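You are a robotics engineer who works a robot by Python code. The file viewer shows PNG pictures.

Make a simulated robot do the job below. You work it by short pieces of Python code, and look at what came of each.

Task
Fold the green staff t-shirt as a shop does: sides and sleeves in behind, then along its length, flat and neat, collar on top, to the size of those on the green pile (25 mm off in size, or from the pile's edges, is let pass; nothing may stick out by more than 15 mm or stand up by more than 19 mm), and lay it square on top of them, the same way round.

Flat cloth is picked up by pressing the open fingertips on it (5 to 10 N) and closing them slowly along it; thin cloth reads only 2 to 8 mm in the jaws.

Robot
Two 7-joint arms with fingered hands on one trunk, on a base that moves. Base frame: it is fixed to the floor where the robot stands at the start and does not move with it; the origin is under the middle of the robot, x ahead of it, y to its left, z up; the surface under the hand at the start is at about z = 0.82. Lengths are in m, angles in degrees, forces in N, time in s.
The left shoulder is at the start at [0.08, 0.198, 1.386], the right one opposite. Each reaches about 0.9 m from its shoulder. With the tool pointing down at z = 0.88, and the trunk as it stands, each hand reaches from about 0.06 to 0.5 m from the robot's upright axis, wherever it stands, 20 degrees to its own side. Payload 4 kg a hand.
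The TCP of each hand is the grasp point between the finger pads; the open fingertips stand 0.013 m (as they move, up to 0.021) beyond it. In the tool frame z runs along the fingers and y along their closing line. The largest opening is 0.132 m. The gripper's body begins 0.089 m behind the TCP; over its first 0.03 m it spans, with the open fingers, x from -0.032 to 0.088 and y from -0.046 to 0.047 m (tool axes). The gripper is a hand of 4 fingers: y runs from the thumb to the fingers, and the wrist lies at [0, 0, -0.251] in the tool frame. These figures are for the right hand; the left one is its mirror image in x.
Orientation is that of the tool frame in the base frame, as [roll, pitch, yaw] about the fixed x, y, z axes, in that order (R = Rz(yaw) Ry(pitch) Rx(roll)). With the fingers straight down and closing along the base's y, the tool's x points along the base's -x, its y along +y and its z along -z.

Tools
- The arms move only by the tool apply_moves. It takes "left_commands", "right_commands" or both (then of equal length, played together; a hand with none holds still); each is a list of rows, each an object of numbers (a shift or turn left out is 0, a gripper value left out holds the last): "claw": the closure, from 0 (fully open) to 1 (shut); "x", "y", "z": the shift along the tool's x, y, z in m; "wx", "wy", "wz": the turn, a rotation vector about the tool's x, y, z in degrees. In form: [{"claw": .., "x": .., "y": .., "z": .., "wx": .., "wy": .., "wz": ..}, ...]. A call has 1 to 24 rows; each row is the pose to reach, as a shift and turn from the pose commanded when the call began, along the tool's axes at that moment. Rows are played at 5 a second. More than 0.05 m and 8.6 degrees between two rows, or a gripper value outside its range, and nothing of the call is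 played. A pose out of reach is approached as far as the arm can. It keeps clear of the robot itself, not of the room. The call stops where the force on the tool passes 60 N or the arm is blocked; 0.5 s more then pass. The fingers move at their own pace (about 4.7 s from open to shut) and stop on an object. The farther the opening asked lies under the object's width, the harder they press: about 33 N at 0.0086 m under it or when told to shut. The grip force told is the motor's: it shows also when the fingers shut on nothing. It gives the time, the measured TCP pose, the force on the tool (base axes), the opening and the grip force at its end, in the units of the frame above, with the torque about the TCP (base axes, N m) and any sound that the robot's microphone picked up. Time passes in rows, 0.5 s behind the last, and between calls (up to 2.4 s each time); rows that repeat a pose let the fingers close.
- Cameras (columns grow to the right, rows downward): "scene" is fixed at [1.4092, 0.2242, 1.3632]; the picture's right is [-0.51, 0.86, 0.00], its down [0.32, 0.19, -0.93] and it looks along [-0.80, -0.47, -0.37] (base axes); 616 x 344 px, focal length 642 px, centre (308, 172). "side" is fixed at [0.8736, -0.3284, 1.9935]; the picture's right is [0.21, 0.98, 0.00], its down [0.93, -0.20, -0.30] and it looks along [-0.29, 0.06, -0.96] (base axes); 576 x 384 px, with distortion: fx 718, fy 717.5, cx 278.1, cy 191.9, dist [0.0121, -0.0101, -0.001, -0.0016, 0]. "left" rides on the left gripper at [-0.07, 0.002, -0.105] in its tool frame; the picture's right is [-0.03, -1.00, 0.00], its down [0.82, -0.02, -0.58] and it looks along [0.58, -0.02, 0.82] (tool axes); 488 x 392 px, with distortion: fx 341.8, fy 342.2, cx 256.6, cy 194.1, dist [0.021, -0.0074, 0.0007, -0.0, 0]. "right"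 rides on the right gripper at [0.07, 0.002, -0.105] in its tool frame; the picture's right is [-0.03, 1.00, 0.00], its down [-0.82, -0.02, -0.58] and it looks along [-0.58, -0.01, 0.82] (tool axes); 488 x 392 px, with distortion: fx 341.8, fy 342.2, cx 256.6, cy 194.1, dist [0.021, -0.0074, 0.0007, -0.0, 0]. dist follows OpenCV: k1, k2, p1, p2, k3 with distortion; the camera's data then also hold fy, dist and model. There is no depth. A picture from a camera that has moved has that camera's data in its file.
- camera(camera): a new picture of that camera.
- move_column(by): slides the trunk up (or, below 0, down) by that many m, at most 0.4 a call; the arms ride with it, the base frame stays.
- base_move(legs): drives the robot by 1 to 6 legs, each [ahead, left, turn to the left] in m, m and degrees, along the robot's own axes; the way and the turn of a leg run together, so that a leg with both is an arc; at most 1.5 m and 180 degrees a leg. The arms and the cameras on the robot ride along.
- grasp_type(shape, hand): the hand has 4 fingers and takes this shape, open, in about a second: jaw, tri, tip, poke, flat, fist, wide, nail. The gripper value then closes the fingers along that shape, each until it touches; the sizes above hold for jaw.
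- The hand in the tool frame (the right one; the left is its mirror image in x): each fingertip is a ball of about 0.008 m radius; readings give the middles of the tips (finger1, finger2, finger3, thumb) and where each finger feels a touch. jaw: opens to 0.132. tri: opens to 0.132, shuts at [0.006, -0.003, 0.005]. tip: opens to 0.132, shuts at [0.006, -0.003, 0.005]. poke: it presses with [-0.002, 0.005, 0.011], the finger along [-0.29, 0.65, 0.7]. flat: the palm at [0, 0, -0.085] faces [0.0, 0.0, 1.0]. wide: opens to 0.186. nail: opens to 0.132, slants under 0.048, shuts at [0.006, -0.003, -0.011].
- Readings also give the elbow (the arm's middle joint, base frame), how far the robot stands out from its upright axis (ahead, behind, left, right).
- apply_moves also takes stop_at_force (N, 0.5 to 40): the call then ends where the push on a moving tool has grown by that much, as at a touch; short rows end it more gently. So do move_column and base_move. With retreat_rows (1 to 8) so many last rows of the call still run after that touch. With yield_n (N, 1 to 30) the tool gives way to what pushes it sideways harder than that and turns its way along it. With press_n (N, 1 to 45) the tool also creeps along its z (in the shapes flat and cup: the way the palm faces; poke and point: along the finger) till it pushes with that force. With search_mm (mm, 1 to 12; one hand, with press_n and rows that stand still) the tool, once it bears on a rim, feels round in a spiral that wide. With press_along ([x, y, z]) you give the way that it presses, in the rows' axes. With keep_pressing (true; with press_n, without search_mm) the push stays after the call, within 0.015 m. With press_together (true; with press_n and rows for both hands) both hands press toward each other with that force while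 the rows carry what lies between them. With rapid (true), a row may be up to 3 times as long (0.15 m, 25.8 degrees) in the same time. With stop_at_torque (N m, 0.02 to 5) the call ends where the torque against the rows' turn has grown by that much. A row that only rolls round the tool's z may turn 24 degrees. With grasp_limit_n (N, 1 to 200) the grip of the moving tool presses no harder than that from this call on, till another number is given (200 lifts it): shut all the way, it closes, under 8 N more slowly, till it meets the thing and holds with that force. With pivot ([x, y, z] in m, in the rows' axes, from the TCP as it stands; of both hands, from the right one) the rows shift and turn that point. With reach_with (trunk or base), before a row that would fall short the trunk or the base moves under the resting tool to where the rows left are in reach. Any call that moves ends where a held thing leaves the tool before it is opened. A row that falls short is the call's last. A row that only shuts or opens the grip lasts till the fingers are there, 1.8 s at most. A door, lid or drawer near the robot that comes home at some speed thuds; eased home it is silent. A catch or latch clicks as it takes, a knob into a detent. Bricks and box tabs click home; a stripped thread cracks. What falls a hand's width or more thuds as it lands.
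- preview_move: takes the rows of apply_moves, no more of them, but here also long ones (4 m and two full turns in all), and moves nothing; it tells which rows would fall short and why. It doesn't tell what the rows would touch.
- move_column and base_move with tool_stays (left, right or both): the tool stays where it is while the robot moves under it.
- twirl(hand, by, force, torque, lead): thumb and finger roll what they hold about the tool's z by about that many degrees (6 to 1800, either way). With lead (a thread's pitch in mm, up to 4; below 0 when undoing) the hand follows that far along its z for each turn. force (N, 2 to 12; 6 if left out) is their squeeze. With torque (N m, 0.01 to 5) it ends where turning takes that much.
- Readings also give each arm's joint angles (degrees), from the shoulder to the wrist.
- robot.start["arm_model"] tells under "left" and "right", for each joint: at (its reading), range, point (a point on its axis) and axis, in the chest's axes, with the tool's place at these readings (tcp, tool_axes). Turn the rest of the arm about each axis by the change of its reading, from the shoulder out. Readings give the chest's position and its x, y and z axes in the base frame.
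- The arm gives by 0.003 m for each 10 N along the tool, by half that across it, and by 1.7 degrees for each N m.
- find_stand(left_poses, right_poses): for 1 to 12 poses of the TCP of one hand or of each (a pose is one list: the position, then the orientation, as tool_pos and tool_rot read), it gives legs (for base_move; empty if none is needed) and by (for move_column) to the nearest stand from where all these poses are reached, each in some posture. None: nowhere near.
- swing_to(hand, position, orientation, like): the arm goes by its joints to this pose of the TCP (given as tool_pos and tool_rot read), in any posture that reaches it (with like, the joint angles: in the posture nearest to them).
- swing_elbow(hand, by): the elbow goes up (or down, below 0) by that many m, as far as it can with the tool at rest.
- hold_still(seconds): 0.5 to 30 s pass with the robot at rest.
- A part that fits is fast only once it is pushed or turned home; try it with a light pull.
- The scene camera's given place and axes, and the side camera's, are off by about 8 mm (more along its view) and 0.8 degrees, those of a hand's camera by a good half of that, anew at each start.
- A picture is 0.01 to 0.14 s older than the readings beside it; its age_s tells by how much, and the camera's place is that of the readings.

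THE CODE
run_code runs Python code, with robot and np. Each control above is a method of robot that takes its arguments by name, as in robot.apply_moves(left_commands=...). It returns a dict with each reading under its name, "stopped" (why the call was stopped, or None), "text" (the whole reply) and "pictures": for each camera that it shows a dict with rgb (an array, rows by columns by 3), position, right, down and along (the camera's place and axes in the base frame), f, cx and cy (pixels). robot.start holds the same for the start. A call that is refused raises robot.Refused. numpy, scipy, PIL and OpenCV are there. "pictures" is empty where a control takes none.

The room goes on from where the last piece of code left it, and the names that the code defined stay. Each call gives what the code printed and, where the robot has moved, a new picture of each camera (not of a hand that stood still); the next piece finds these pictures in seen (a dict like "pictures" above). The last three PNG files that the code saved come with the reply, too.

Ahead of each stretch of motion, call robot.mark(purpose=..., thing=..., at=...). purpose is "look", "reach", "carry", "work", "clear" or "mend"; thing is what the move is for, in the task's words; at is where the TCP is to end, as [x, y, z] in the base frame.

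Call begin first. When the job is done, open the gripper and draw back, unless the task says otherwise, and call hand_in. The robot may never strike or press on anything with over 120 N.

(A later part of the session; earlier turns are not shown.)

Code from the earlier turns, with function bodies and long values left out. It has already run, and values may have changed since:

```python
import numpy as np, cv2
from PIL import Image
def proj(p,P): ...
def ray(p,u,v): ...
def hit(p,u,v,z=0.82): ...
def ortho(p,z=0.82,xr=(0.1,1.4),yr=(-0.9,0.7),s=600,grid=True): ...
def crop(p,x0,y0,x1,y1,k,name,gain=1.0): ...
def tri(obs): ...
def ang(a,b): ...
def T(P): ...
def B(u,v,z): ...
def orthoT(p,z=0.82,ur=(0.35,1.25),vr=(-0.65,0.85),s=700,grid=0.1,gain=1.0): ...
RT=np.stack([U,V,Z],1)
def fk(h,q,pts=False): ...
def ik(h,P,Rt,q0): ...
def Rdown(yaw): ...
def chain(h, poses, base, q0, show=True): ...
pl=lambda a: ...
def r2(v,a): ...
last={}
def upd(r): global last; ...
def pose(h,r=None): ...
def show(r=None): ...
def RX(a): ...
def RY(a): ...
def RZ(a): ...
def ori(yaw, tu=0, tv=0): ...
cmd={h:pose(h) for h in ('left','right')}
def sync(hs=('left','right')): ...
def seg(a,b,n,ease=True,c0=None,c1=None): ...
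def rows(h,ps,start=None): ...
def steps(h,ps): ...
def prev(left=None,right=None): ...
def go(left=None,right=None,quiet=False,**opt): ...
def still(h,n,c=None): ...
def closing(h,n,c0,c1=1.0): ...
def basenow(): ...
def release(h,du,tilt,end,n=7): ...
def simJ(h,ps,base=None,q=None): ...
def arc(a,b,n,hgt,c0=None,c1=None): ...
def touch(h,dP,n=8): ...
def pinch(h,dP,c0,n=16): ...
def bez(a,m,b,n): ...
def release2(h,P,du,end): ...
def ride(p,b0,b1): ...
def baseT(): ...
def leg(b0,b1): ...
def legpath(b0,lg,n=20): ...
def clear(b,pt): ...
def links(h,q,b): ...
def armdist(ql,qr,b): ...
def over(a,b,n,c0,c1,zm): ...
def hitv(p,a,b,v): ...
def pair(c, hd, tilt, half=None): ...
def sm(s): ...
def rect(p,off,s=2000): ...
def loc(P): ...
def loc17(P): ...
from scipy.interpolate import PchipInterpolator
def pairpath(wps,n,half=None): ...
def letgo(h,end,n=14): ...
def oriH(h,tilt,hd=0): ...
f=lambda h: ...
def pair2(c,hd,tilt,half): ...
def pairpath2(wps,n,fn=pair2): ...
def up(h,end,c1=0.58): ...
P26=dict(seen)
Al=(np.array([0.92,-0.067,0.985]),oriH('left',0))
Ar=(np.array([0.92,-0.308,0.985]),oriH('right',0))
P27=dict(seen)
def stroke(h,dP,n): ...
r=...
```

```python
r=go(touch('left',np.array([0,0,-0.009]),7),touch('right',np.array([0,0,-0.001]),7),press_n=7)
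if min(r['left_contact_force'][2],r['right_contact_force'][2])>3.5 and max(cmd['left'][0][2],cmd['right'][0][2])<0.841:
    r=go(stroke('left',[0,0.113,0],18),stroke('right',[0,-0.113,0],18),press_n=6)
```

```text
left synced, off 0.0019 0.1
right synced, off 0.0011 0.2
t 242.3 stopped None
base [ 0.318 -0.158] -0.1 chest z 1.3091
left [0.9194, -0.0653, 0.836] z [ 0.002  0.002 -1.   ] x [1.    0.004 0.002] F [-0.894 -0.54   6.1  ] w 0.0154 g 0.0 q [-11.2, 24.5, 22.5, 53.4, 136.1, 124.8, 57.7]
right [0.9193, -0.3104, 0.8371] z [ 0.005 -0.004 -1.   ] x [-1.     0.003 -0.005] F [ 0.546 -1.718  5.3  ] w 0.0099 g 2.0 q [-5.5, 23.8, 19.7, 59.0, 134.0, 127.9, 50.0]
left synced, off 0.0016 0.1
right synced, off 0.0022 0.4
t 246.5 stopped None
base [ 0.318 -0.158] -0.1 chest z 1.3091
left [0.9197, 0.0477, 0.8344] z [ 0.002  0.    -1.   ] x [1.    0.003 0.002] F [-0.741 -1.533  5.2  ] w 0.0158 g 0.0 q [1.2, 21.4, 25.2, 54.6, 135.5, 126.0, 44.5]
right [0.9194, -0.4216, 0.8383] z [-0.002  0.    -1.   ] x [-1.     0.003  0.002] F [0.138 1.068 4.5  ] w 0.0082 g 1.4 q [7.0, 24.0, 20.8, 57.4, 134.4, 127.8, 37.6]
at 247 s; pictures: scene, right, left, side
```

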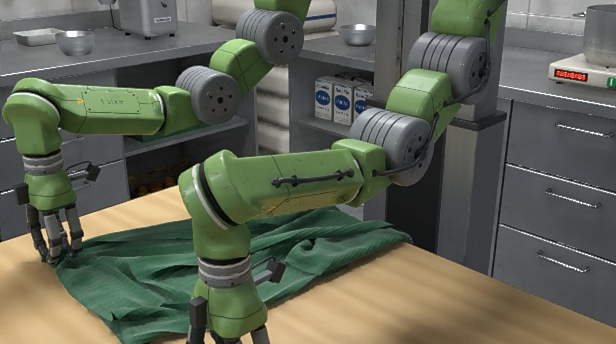

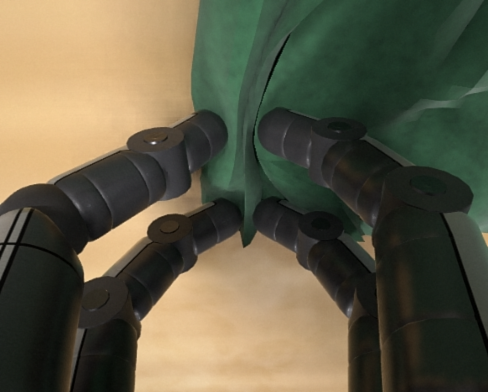

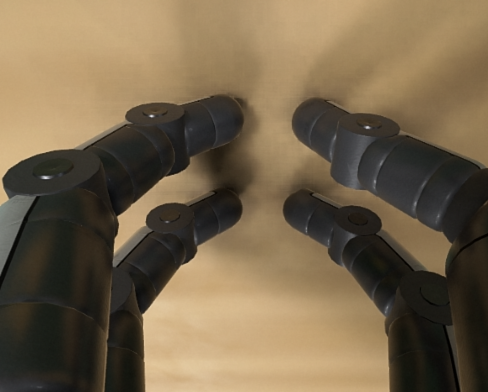

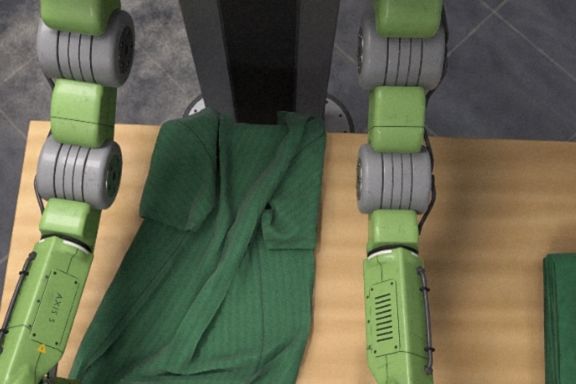

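```python
P28=dict(seen)
crop(P28['right'],150,0,420,290,4,'a.png',1.7)
crop(P28['scene'],20,190,420,344,3,'b.png',1.6)
Image.fromarray(orthoT(P28['side'],z=0.83,ur=(0.4,0.92),vr=(-0.5,0.2),s=1600,grid=0.05,gain=1.6)).save('c.png')
print(last['right_fingertips'])
```

```text
[[0.0184, 0.0134, 0.0058], [-0.0174, 0.0096, 0.0046], [-0.0177, -0.0104, 0.004], [0.0182, -0.0128, 0.005]]
at 247 s; pictures: a.png, b.png, c.png
```

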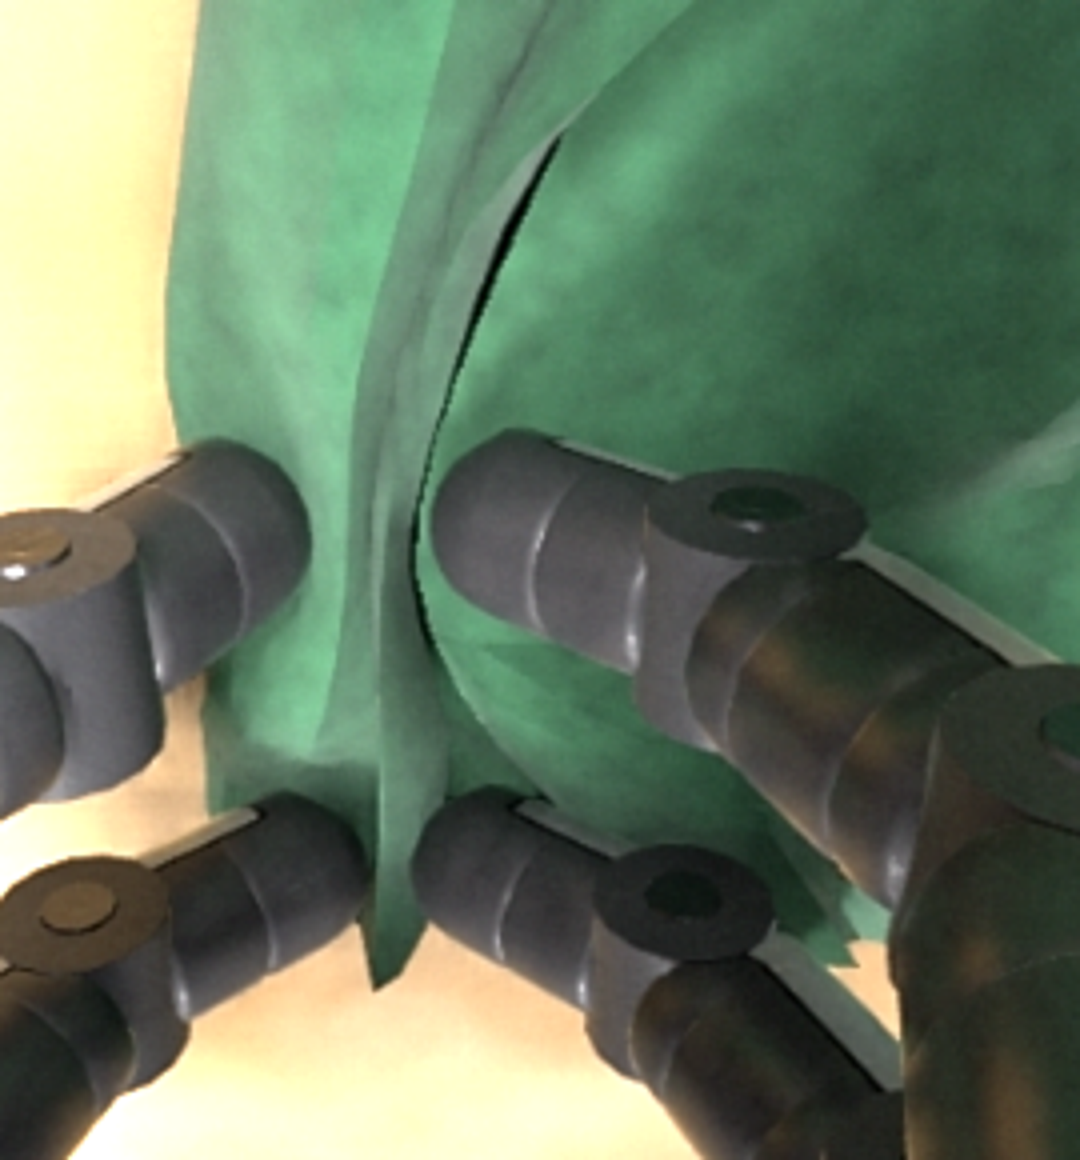

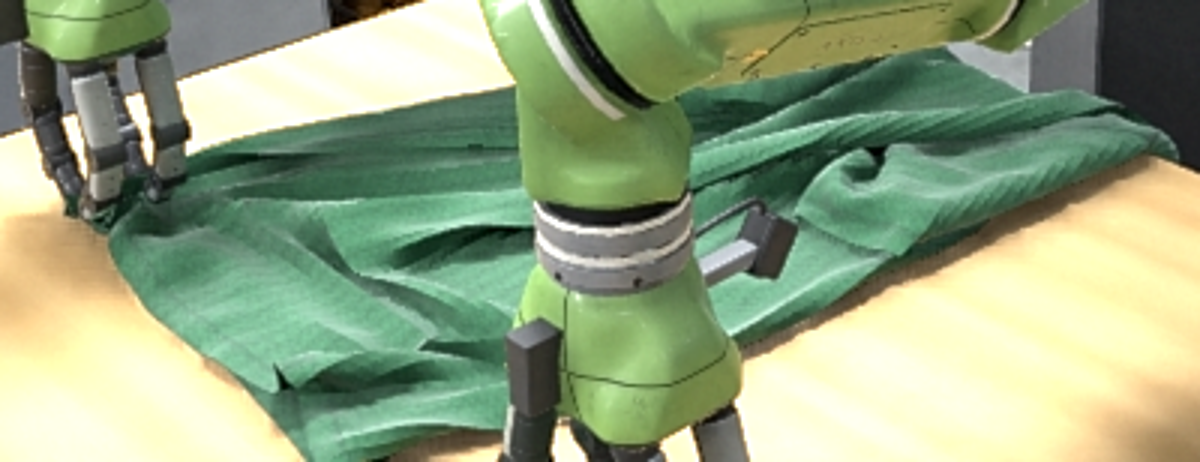

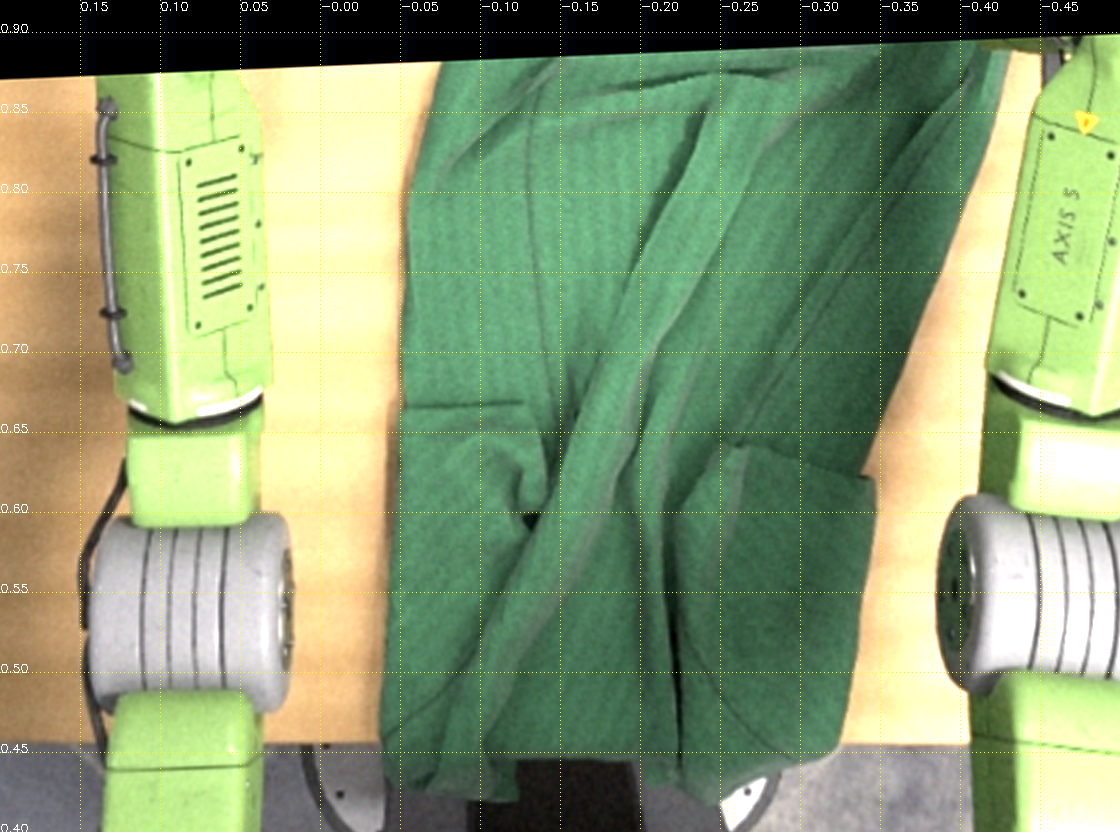

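```python
print([T(hit(P28['scene'],a,b_,0.83)) for a,b_ in ((123,343),(112,318),(57,270))])
Al=(np.array([0.945,-0.125,0.895]),oriH('left',0))
pl_=bez(cmd['left'],[0.925,0.02,0.90],Al,10);pl_=[(p[0],p[1],0.88-(0.88-0.68)*(i+1)/10) for i,p in enumerate(pl_)]
pr_=[(cmd['right'][0].copy(),cmd['right'][1],min(1.0,0.92+0.02*i)) for i in range(10)]
robot.mark(purpose='mend',thing='green staff t-shirt, hem corners',at=B(0.945,-0.125,0.845).tolist())
r=go(pl_,pr_)
```

```text
[array([ 0.977, -0.113,  0.83 ]), array([ 0.959, -0.176,  0.83 ]), array([ 0.954, -0.36 ,  0.83 ])]
t 250.1 stopped None
base [ 0.318 -0.158] -0.1 chest z 1.309
left [0.9445, -0.1247, 0.8932] z [ 0.     0.002 -1.   ] x [ 1.    -0.006  0.   ] F [ 1.787  1.08  -0.2  ] w 0.0426 g 0.1 q [-16.7, 35.2, 21.1, 47.4, 132.6, 130.4, 59.0]
right [0.9195, -0.4226, 0.8373] z [-0.002 -0.002 -1.   ] x [-1.     0.003  0.002] F [ 1.337 -0.378  2.9  ] w 0.0062 g 33.6 q [7.0, 23.7, 20.9, 57.6, 134.3, 127.9, 37.5]
at 250 s; pictures: scene, left, side
```

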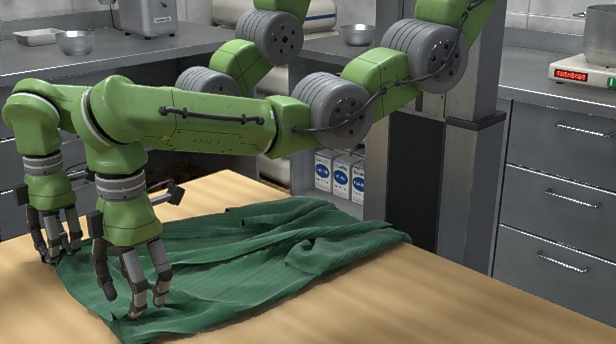

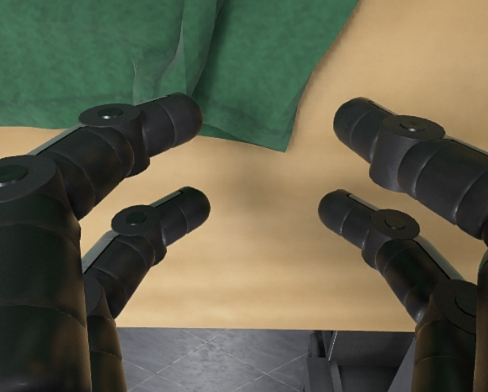

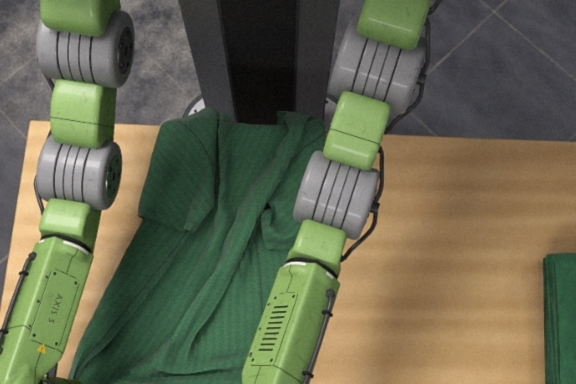

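```python
from PIL import Image
for c in ['scene','side','left','right']:
    r=robot.camera(camera=c)
    globals()['pic_'+c]=r['pictures'][c]
show()
print(cmd)
Image.fromarray(pic_left['rgb']).resize((976,784),Image.LANCZOS).save('l.png')
Image.fromarray(pic_side['rgb']).resize((1152,768),Image.LANCZOS).save('s.png')
Image.fromarray(pic_scene['rgb']).resize((1232,688),Image.LANCZOS).save('sc.png')
```

```text
t 250.1 stopped None
base [ 0.318 -0.158] -0.1 chest z 1.309
left [0.9445, -0.1247, 0.8932] z [ 0.     0.002 -1.   ] x [ 1.    -0.006  0.   ] F [ 1.787  1.08  -0.2  ] w 0.0426 g 0.1 q [-16.7, 35.2, 21.1, 47.4, 132.6, 130.4, 59.0]
right [0.9195, -0.4226, 0.8373] z [-0.002 -0.002 -1.   ] x [-1.     0.003  0.002] F [ 1.337 -0.378  2.9  ] w 0.0062 g 33.6 q [7.0, 23.7, 20.9, 57.6, 134.3, 127.9, 37.5]
{'left': (array([ 0.945, -0.125,  0.895]), array([[ 1., -0., -0.],
       [-0., -1., -0.],
       [ 0.,  0., -1.]])), 'right': (array([ 0.919, -0.422,  0.838]), array([[-1.   ,  0.003, -0.002],
       [ 0.003,  1.   ,  0.   ],
       [ 0.002,  0.   , -1.   ]]))}
at 250 s; pictures: l.png, s.png, sc.png
```

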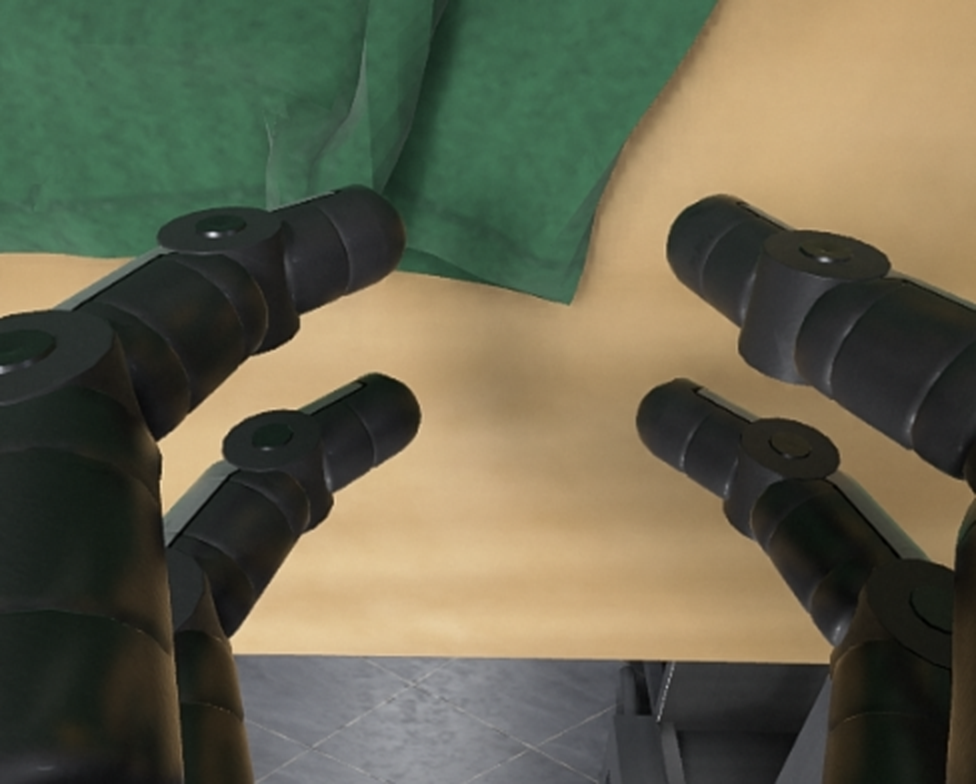

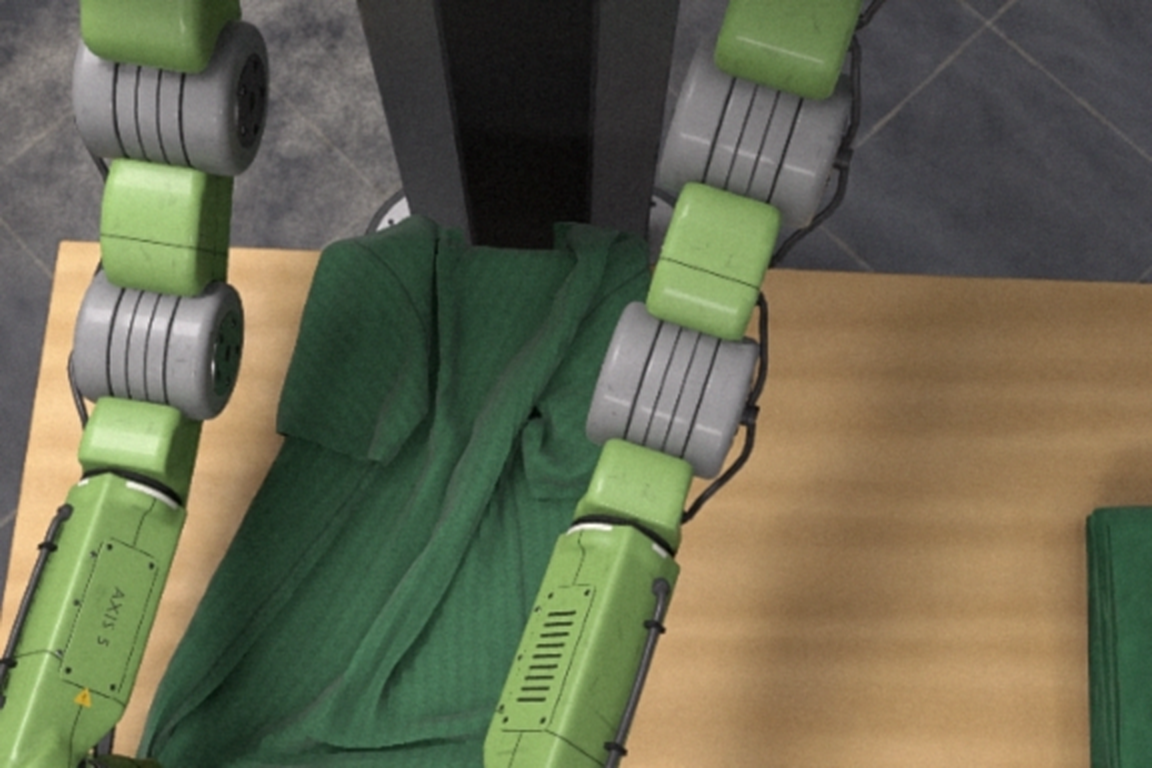

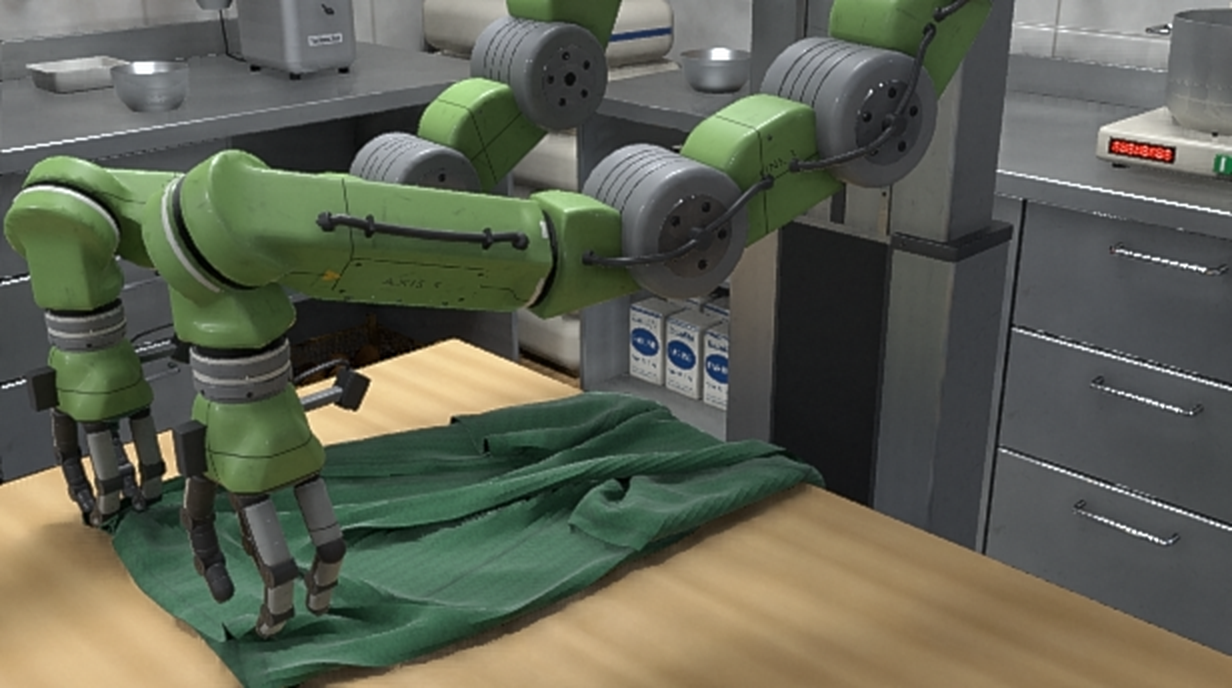

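```python
for n,(x,y) in dict(corner=(286,151),r1=(185,35),r2=(190,95),r3=(215,5),r4=(135,60),hem=(205,136),hem0=(0,127)).items():
    print(n,[np.round(T(hit(pic_left,x,y,z)),3) for z in (0.828,0.845)])
Image.fromarray(orthoT(pic_left,0.83,(0.8,1.05),(-0.32,-0.02),3000,0.05,1.5)).save('o.png')
crop(pic_left,80,0,380,180,4,'c.png',1.6)
crop(pic_scene,40,240,260,344,6,'c2.png',1.6)
```

```text
corner [array([ 0.966, -0.108,  0.828]), array([ 0.957, -0.11 ,  0.845])]
r1 [array([ 0.907, -0.159,  0.828]), array([ 0.904, -0.155,  0.845])]
r2 [array([ 0.935, -0.159,  0.828]), array([ 0.929, -0.156,  0.845])]
r3 [array([ 0.895, -0.144,  0.828]), array([ 0.893, -0.142,  0.845])]
r4 [array([ 0.919, -0.184,  0.828]), array([ 0.914, -0.178,  0.845])]
hem [array([ 0.958, -0.153,  0.828]), array([ 0.949, -0.15 ,  0.845])]
hem0 [array([ 0.955, -0.262,  0.828]), array([ 0.947, -0.248,  0.845])]
at 250 s; pictures: o.png, c.png, c2.png
```

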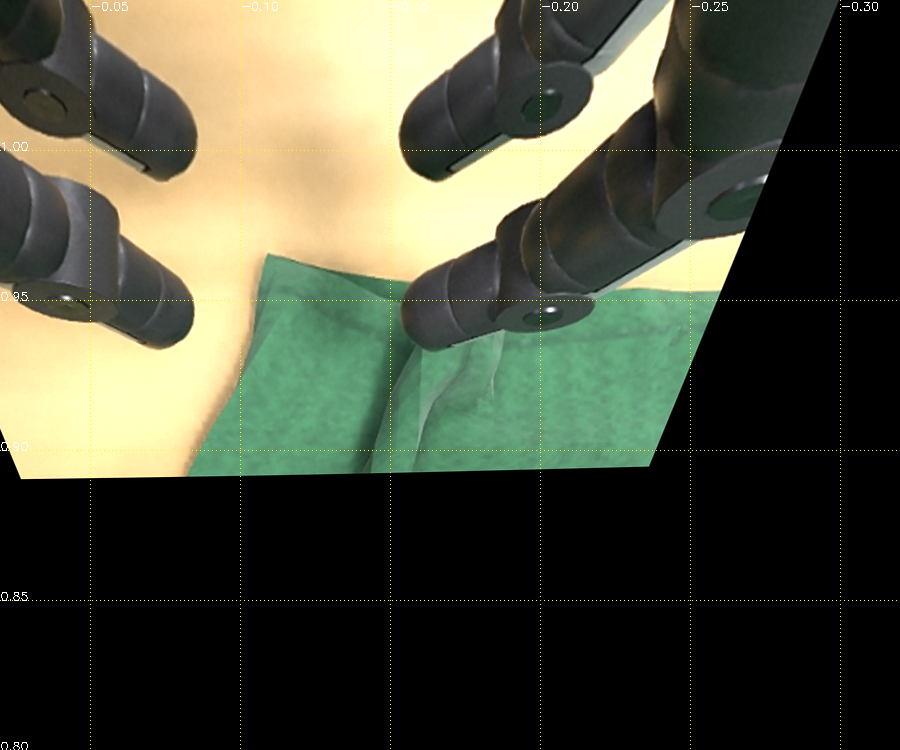

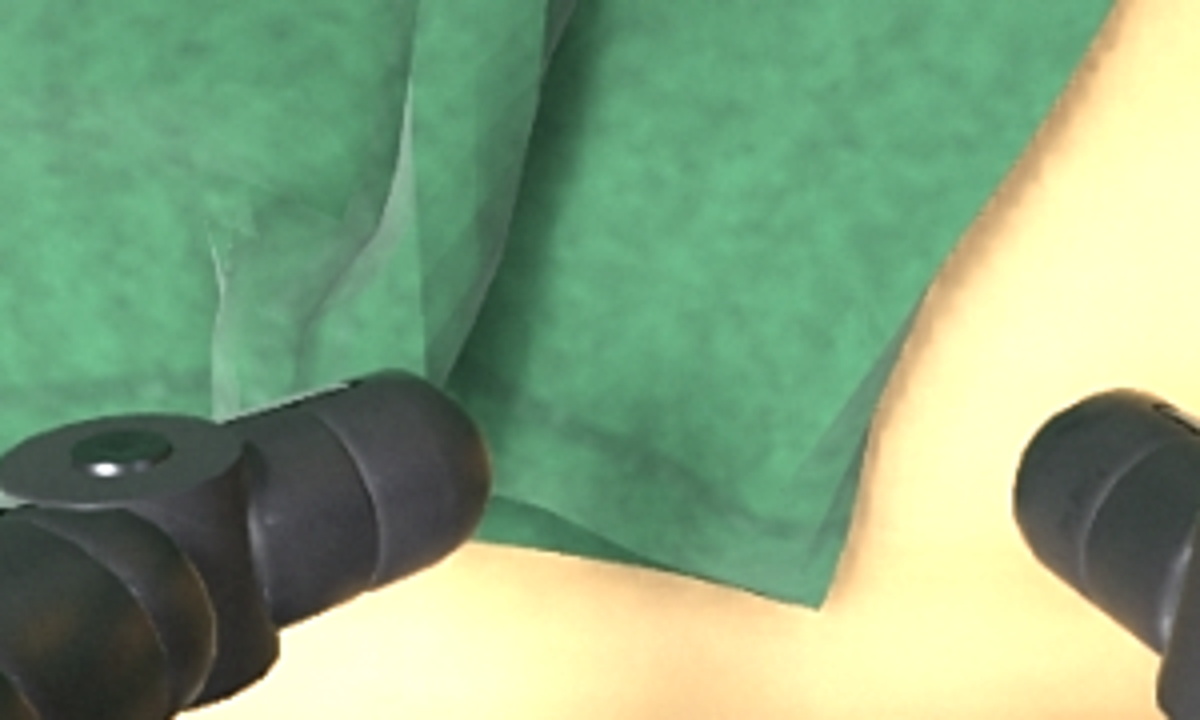

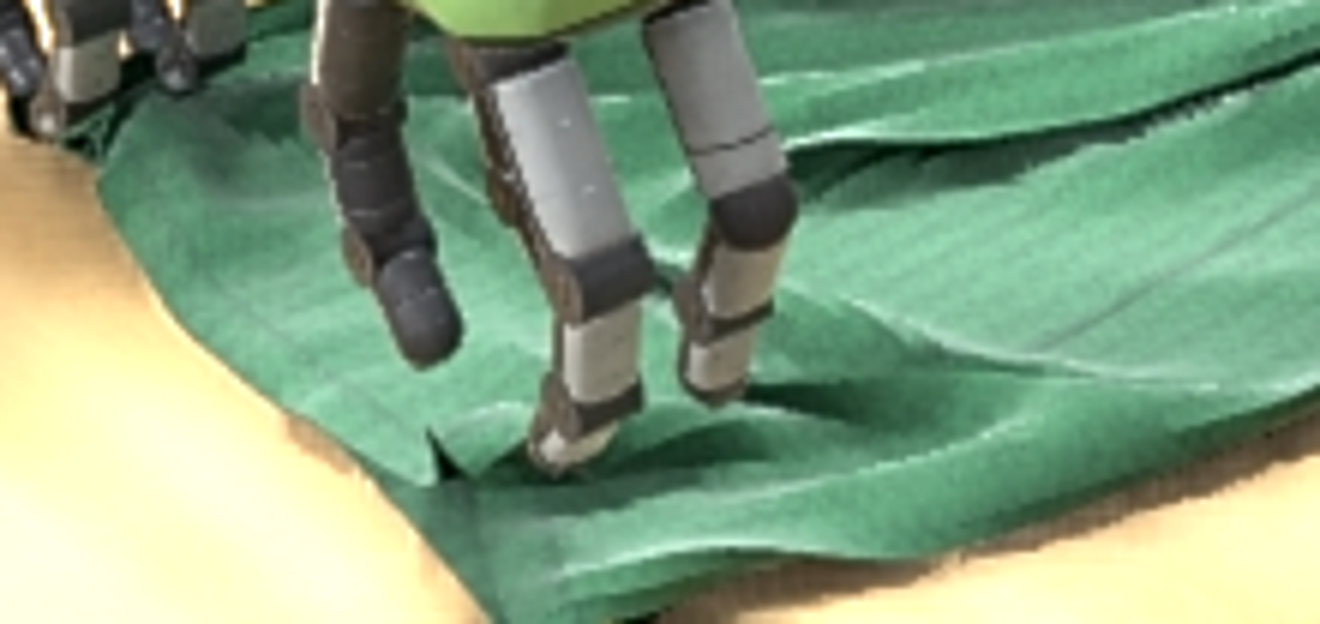

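```python
tgt=np.array([0.924,-0.166,0.841])
robot.mark(purpose='mend',thing='green staff t-shirt, left hem corner at the side seam',at=B(*tgt).tolist())
Rl=oriH('left',0)
ps=bez(cmd['left'],[0.924,-0.166,0.89],(tgt,Rl),6)
ps=[(p[0],p[1],0.64) for p in ps]
n=9
ps+=[(tgt+np.array([0,0,-0.005*(i+1)/n]),Rl,0.64+(1-0.64)*(i+1)/n) for i in range(n)]+[(tgt+np.array([0,0,-0.005]),Rl,1.0)]*2
r=go(left=ps)
```

```text
t 255.0 stopped None
base [ 0.318 -0.158] -0.1 chest z 1.309
left [0.9239, -0.1655, 0.8349] z [ 0.     0.002 -1.   ] x [ 1.    -0.004  0.   ] F [-0.54   0.894  3.1  ] w 0.0107 g 32.7 q [-21.3, 35.8, 13.2, 47.3, 139.7, 118.6, 70.9]
right [0.9195, -0.4226, 0.8373] z [-0.002 -0.002 -1.   ] x [-1.     0.003  0.002] F [ 1.605 -0.619  3.   ] w 0.0062 g 32.8 q [7.0, 23.8, 20.8, 57.6, 134.3, 127.8, 37.5]
at 255 s; pictures: scene, left, side
```

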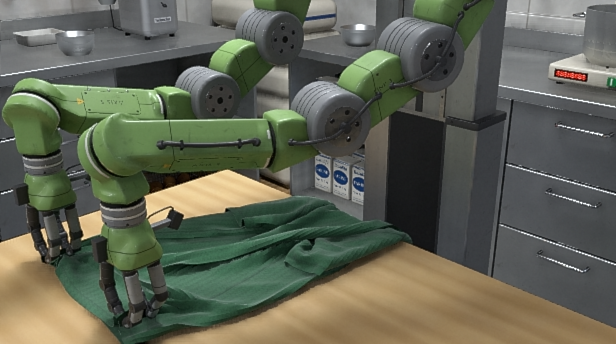

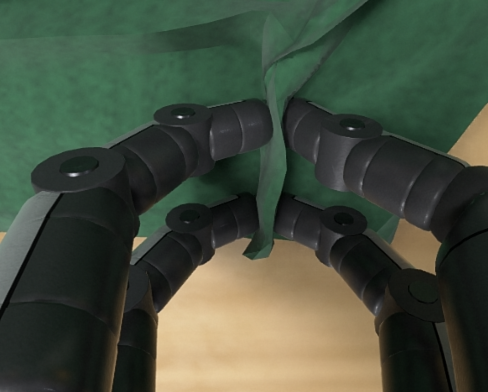

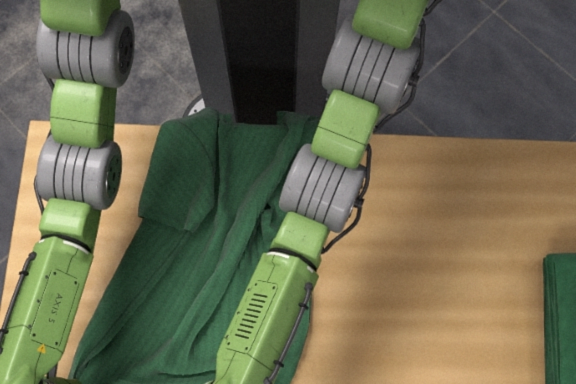

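```python
sync()
c0=(cmd['left'][0]+cmd['right'][0])/2;h0=(cmd['left'][0][1]-cmd['right'][0][1])/2
Ls,Rs=pairpath2([[c0[0],c0[1],c0[2],0,0,h0],[0.915,-0.265,0.92,0,4,0.165],[0.875,-0.19,1.05,0,22,0.205]],14)
print(steps('left',Ls),steps('right',Rs))
print(np.round(simJ('left',Ls)[::3],2));print(np.round(simJ('right',Rs)[::3],2))
prev(Ls,Rs)
```

```text
(np.float64(0.026061137978482907), np.float64(2.57647900061589)) (np.float64(0.020336186158787076), np.float64(2.57647900061589))
[[-20.74  34.06  15.19  48.86 138.2  121.38  69.08   0.  ]
 [-17.6   25.74  26.39  55.36 129.75 133.8   57.91   0.  ]
 [-13.34  15.01  42.31  60.59 119.88 145.88  44.22   0.  ]
 [ -8.55   2.89  57.43  67.39 114.2  152.03  33.89   0.  ]
 [ -4.26  -5.7   64.85  75.92 113.93 152.98  28.96   0.  ]]
[[  7.28  24.58  20.89  56.95 134.23 128.22  36.82   0.  ]
 [  8.09  20.66  29.05  60.07 128.01 137.81  29.62   0.  ]
 [  8.2   13.8   41.52  63.81 120.57 148.39  21.72   0.  ]
 [  7.46   4.37  53.85  70.64 115.89 155.03  17.45   0.  ]
 [  6.02  -2.92  60.06  79.34 114.49 157.08  17.47   0.  ]]
left max step [0.026 2.576]
right max step [0.02  2.576]
every row is in reach
left fingertips at the last pose, as now bent (base frame): [[0.833, -0.205, 1.04], [0.865, -0.215, 1.054], [0.869, -0.2, 1.053], [0.837, -0.19, 1.039]]
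right fingertips at the last pose, as now bent (base frame): [[0.735, -0.59, 1.039], [0.767, -0.599, 1.052], [0.763, -0.612, 1.053], [0.731, -0.605, 1.038]]
at 255 s; pictures: scene, side
```

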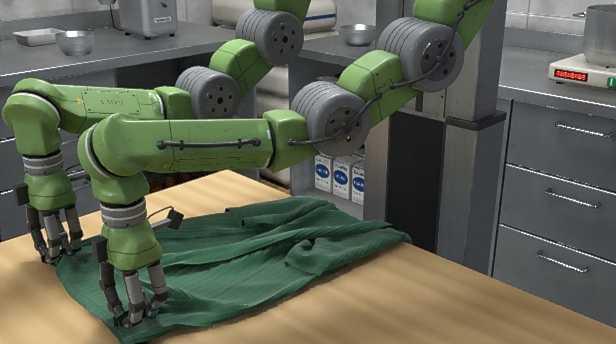

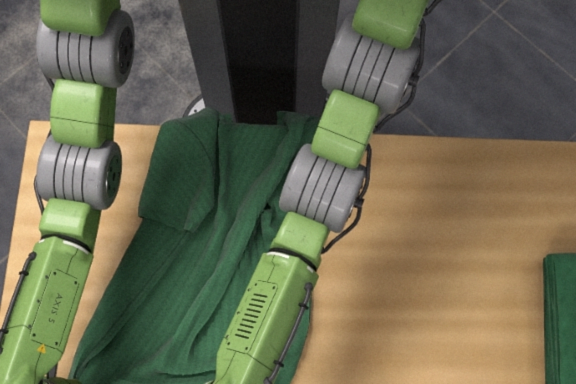

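```python
robot.mark(purpose='mend',thing='green staff t-shirt, spread by its hem',at=B(0.875,-0.19,1.05).tolist())
r=go(Ls,Rs)
```

```text
t 259.1 stopped None
base [ 0.318 -0.158] -0.1 chest z 1.3114
left [0.8741, 0.0151, 1.0488] z [ 0.373  0.002 -0.928] x [0.928 0.004 0.373] F [ 0.075 -0.291 -1.1  ] w 0.0106 g 33.5 q [-3.3, -5.0, 60.9, 82.2, 110.5, 157.2, 24.6]
right [0.8743, -0.396, 1.0487] z [ 0.375  0.001 -0.927] x [-0.927  0.001 -0.375] F [ 1.049 -0.866  0.   ] w 0.0062 g 33.1 q [5.7, -5.2, 61.4, 81.8, 115.3, 156.1, 18.8]
at 259 s; pictures: scene, right, left, side
```

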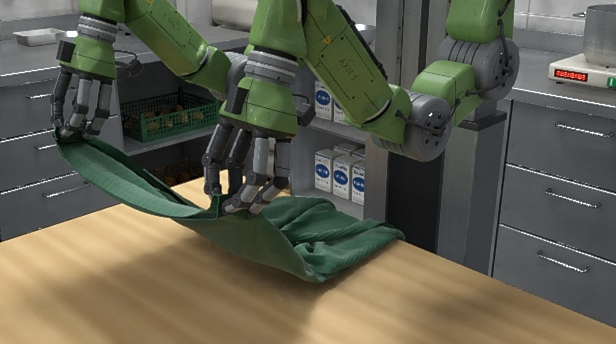

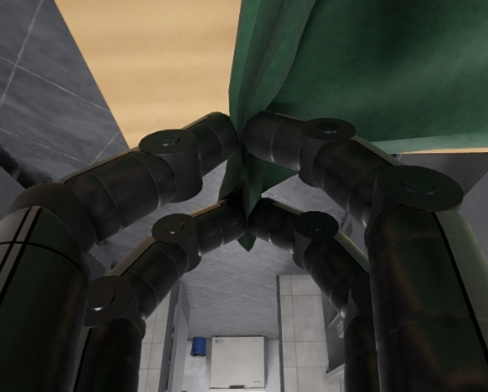

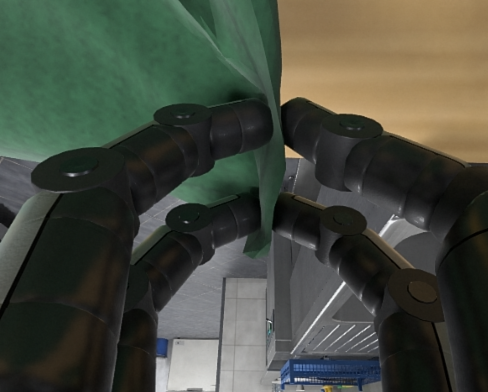

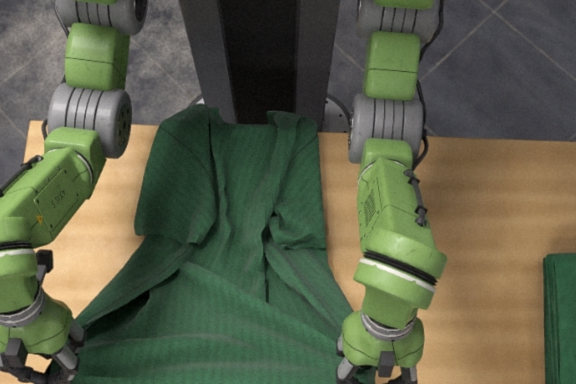

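```python
crop(seen['scene'],30,100,420,300,3,'c.png',1.5)
p=seen['scene']
for (x,y) in [(57,140),(80,172),(120,198),(160,214),(200,215),(218,210)]:
    d=ray(p,x,y);o=T(p['position']);dd=RT.T@d
    print((x,y),[np.round(o+dd*(uu-o[0])/dd[0],3) for uu in (0.90,0.92)])
```

```text
(57, 140) [array([ 0.9  , -0.411,  1.027]), array([ 0.92 , -0.363,  1.044])]
(80, 172) [array([ 0.9  , -0.343,  0.991]), array([ 0.92 , -0.298,  1.009])]
(120, 198) [array([ 0.9  , -0.223,  0.984]), array([ 0.92 , -0.184,  1.003])]
(160, 214) [array([ 0.9  , -0.118,  0.994]), array([ 0.92 , -0.084,  1.012])]
(200, 215) [array([ 0.9  , -0.025,  1.024]), array([0.92 , 0.004, 1.04 ])]
(218, 210) [array([0.9  , 0.012, 1.043]), array([0.92 , 0.039, 1.058])]
at 259 s; pictures: c.png
```

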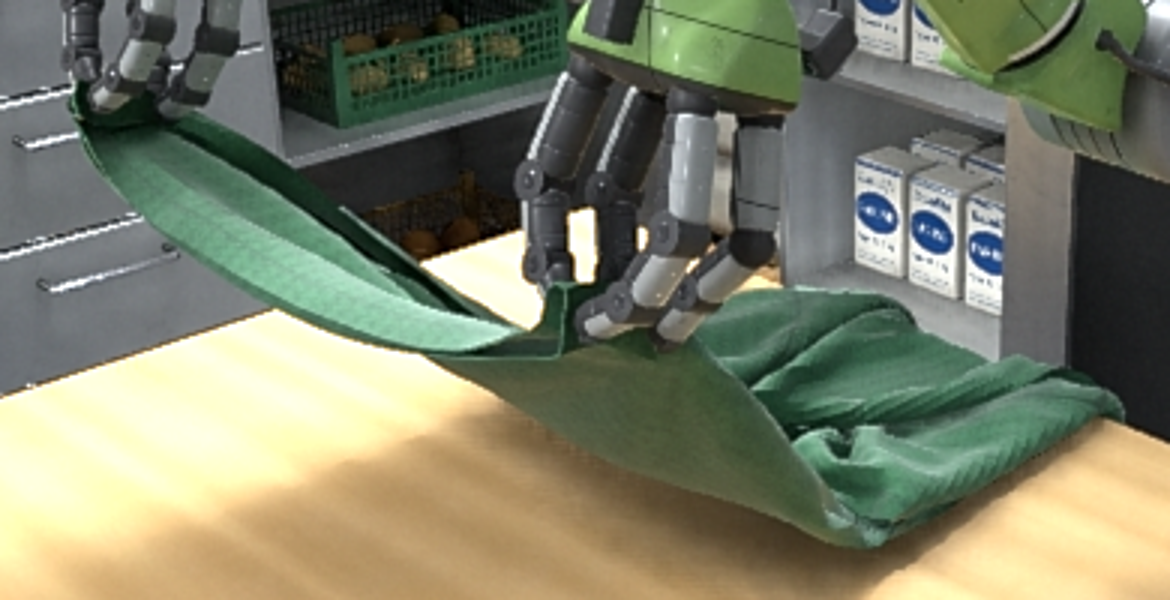

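```python
p=seen['scene']
for (x,y) in [(505,100),(615,128),(200,32),(100,60),(290,55)]:
    print((x,y),np.round(T(hit(p,x,y,0.9)),2))
print([ (j['range']) for j in robot.start['arm_model']['left']['joints']] if 'joints' in robot.start['arm_model']['left'] else robot.start['arm_model']['left'])
print({k:v for k,v in last.items() if 'stand' in k or 'out' in k})
b=basenow()
for (uu,zz,tl) in [(0.86,1.12,50),(0.84,1.10,60),(0.88,1.15,55),(0.80,1.05,60),(0.90,1.15,45)]:
    Ls,Rs=pairpath2([[0.875,-0.19,1.05,0,22,0.205],[uu,-0.158,zz,0,tl,0.215]],12)
    print(uu,zz,tl,np.round(simJ('left',Ls)[-1],2),np.round(simJ('right',Rs)[-1],2))
```

```text
(505, 100) [-0.26 -0.24  0.9 ]
(615, 128) [-0.22  0.06  0.9 ]
(200, 32) [-0.33 -1.72  0.9 ]
(100, 60) [ 0.26 -1.5   0.9 ]
(290, 55) [-0.27 -1.1   0.9 ]
{'at': [-32.54, 19.44, 63.59, 24.94, 127.42, 137.99, -110.03], 'range': [[-107.0, 107.0], [-66.0, 124.0], [-26.0, 95.0], [2.0, 147.0], [-164.0, 164.0], [-164.0, 164.0], [-172.0, 172.0]], 'point': [[0.0771, 0.1993, 0.1001], [0.0773, 0.1992, 0.0], [0.1247, 0.169, -0.1582], [0.2689, 0.077, -0.1424], [0.3566, 0.021, -0.1463], [0.5228, -0.0851, -0.0818], [0.5231, -0.0851, -0.1518]], 'axis': [[-0.0019, 0.0012, 1.0], [-0.5379, -0.843, 0.0], [-0.5379, -0.843, 0.0], [-0.5379, -0.843, 0.0], [-0.8012, 0.5113, -0.3108], [-0.2979, 0.8143, 0.4982], [-0.0043, 0.0009, 1.0]], 'slides': [False, False, False, False, False, False, False], 'tcp': [0.5239, -0.0853, -0.3331], 'tool_axes': [[-1.0, 0.001, -0.0043], [0.001, 1.0, -0.0009], [0.0043, -0.0009, -1.0]]}
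{"left joints allow a turn about the tool's z of": [210.0, -150.0], "right joints allow a turn about the tool's z of": [160.0, -210.0], 'stands out': [0.58, 0.28, 0.28, 0.29]}
0.86 1.12 50 [  4.24  -9.16  42.25 120.21 136.16 130.12  40.92   0.  ] [  3.36  -9.68  42.85 119.83 136.   129.56  41.75   0.  ]
0.84 1.1 60 [  5.12 -17.58  28.82 134.4  151.85 103.75  54.57   0.  ] [  4.05 -18.23  29.63 133.9  151.33 103.21  55.45   0.  ]
0.88 1.15 55 [  4.13  -5.12  41.34 119.62 138.87 126.03  43.75   0.  ] [  3.28  -5.66  41.98 119.21 138.65 125.49  44.5    0.  ]
0.8 1.05 60 [  6.27 -28.27  20.23 141.35 159.94  87.61  59.61   0.  ] [  4.95 -28.94  21.11 140.81 159.13  87.07  60.81   0.  ]
0.9 1.15 45 [  3.51   0.67  50.76 103.16 127.37 141.63  33.19   0.  ] [  2.78   0.31  51.17 102.88 127.37 141.13  33.96   0.  ]
at 259 s; pictures: none, as the robot has not moved
```

```python
def oriS(h,tilt,phi,hd=0):
    s=-1 if h=='left' else 1
    return RZ(hd)@RY(-tilt)@RX(s*phi)@ori(360 if h=='left' else 180)
def pair3(w):
    c=np.array(w[:3],float);hd,tilt,half,phi=w[3:7];Rz=RZ(hd)
    return (c+Rz@[0,half,0],oriS('left',tilt,phi,hd),None),(c-Rz@[0,half,0],oriS('right',tilt,phi,hd),None)
def pairpath3(wps,n):
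    wps=np.array(wps,float);d=np.r_[0,np.cumsum(np.linalg.norm(np.diff(wps[:,:3],axis=0),axis=1)+0.003*np.abs(np.diff(wps[:,4]))+np.abs(np.diff(wps[:,5]))+0.003*np.abs(np.diff(wps[:,6])))];f=PchipInterpolator(d/d[-1],wps)
    o=[pair3(f(sm(i/n))) for i in range(1,n+1)]
    return [a for a,b in o],[b for a,b in o]
b=basenow()
for dzc in (0,0.12):
  for (uu,zz,tl,ph) in [(0.84,1.29,55,0),(0.84,1.29,60,30),(0.82,1.29,70,40),(0.80,1.29,75,50),(0.84,1.29,75,25)]:
    Ls,Rs=pairpath3([[0.875,-0.19,1.05+dzc,0,22,0.205,0],[uu,-0.158,zz,0,tl,0.215,ph]],14)
    bb=(b[0],b[1],b[2],b[3]+dzc)
    print(dzc,uu,zz,tl,ph,np.round(simJ('left',Ls,bb)[-1],1),np.round(simJ('right',Rs,bb)[-1],1))
print(np.round(oriS('left',0,30)[:,2],2))
```

```text
0 0.84 1.29 55 0 [  4.8  -5.9  81.1  97.  112.8 161.   17.7   0. ] [  3.9  -6.1  81.2  97.  112.5 160.6  18.4   0. ]
0 0.84 1.29 60 30 [ 26.4  21.7  39.7 116.4 162.  162.   29.5  16.2] [ 25.9  22.6  37.8 117.9 162.  162.   30.2  15.4]
0 0.82 1.29 70 40 [ 25.7  33.5  13.5 139.4 162.  162.   31.2  53.7] [ 25.1  36.4   7.7 142.9 162.  162.   32.1  52.7]
0 0.8 1.29 75 50 [ 25.1  24.7  26.8 135.  162.  162.   28.   86.5] [ 24.5  28.2  20.3 139.4 162.  162.   29.4  85.4]
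0 0.84 1.29 75 25 [ 24.2  34.9   6.8 145.  162.  153.2  35.6  25.5] [ 23.4  34.2   7.3 145.  162.  152.4  36.2  25. ]
0.12 0.84 1.29 55 0 [  4.8  -9.6  47.1 124.5 132.5 136.7  36.8   0. ] [  3.9 -10.1  47.6 124.2 132.2 136.1  37.6   0. ]
0.12 0.84 1.29 60 30 [ 25.9  30.   -7.6 145.  162.  157.9  24.2  26.2] [ 25.1  29.4  -7.  145.  162.  157.2  25.1  26.2]
0.12 0.82 1.29 70 40 [ 27.2  26.6  -2.4 145.  162.  162.   16.4  61.1] [ 26.7  26.5  -2.3 145.  162.  162.   16.7  60.9]
0.12 0.8 1.29 75 50 [ 26.7  21.4   3.3 145.  162.  162.   12.4  89.1] [ 26.1  21.3   3.4 145.  162.  162.   12.7  88.5]
0.12 0.84 1.29 75 25 [ 18.5  11.7  10.3 145.  162.  134.7  35.3  49.5] [ 17.5  10.9  10.8 145.  162.  133.5  36.3  49.1]
[-0.   -0.5  -0.87]
at 259 s; pictures: none, as the robot has not moved
```

```python
Ls,Rs=pairpath3([[0.875,-0.19,1.05,0,22,0.205,0],[0.865,-0.165,1.16,0,48,0.216,0],[0.84,-0.158,1.29,0,68,0.216,0]],14)
print(np.round(simJ('left',Ls)[1::3],1));print(np.round(simJ('right',Rs)[1::3],1))
prev(Ls,Rs)
```

```text
[[ -2.2  -5.4  58.7  88.6 113.5 154.1  26.2   0. ]
 [  0.9  -6.5  55.1 102.6 120.6 147.7  29.5   0. ]
 [  3.3  -5.7  53.1 114.1 127.  142.3  33.1   0. ]
 [  5.   -3.5  54.7 120.1 130.  140.9  34.5   0. ]
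 [  5.7  -1.4  57.7 121.3 130.4 141.6  34.5   0. ]]
[[  5.5  -5.4  58.9  88.  118.2 153.3  21.6   0. ]
 [  5.2  -6.5  55.2 102.2 124.  147.3  27.7   0. ]
 [  4.8  -5.9  53.3 113.9 128.7 141.9  33.1   0. ]
 [  4.5  -4.   55.1 119.8 130.1 140.2  35.2   0. ]
 [  4.7  -2.   58.2 121.  130.  140.9  35.2   0. ]]
left max step [0.023 4.367]
right max step [0.023 4.367]
every row is in reach
left fingertips at the last pose, as now bent (base frame): [[0.821, -0.157, 1.271], [0.833, -0.163, 1.304], [0.838, -0.147, 1.304], [0.826, -0.142, 1.271]]
right fingertips at the last pose, as now bent (base frame): [[0.716, -0.564, 1.271], [0.73, -0.568, 1.304], [0.725, -0.582, 1.304], [0.713, -0.579, 1.27]]
at 259 s; pictures: scene, side
```

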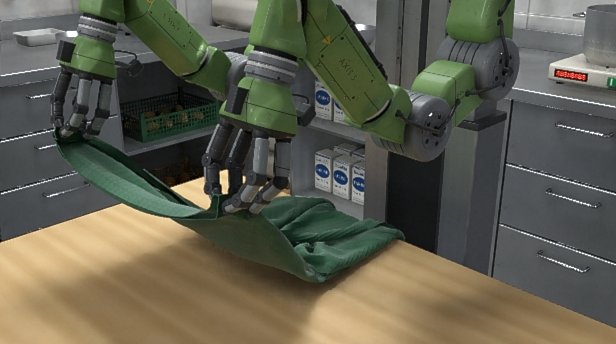

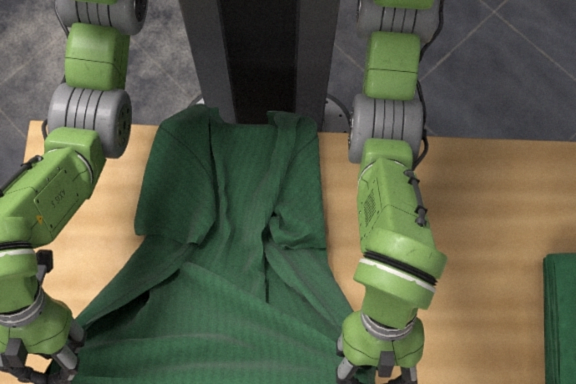

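```python
ps=robot.start['pictures']
print(ps.keys())
a=np.zeros((392+384,616+488,3),np.uint8)
a[:344,:616]=ps['scene']['rgb'];a[392:,:576]=ps['side']['rgb'];a[:392,616:]=ps['left']['rgb'];a[392:,616:]=ps['right']['rgb'][:384]
Image.fromarray(a).save('st.png')
crop(seen['scene'],400,0,616,344,3,'c.png',1.6)
```

```text
dict_keys(['scene', 'right', 'left', 'side'])
at 259 s; pictures: st.png, c.png
```

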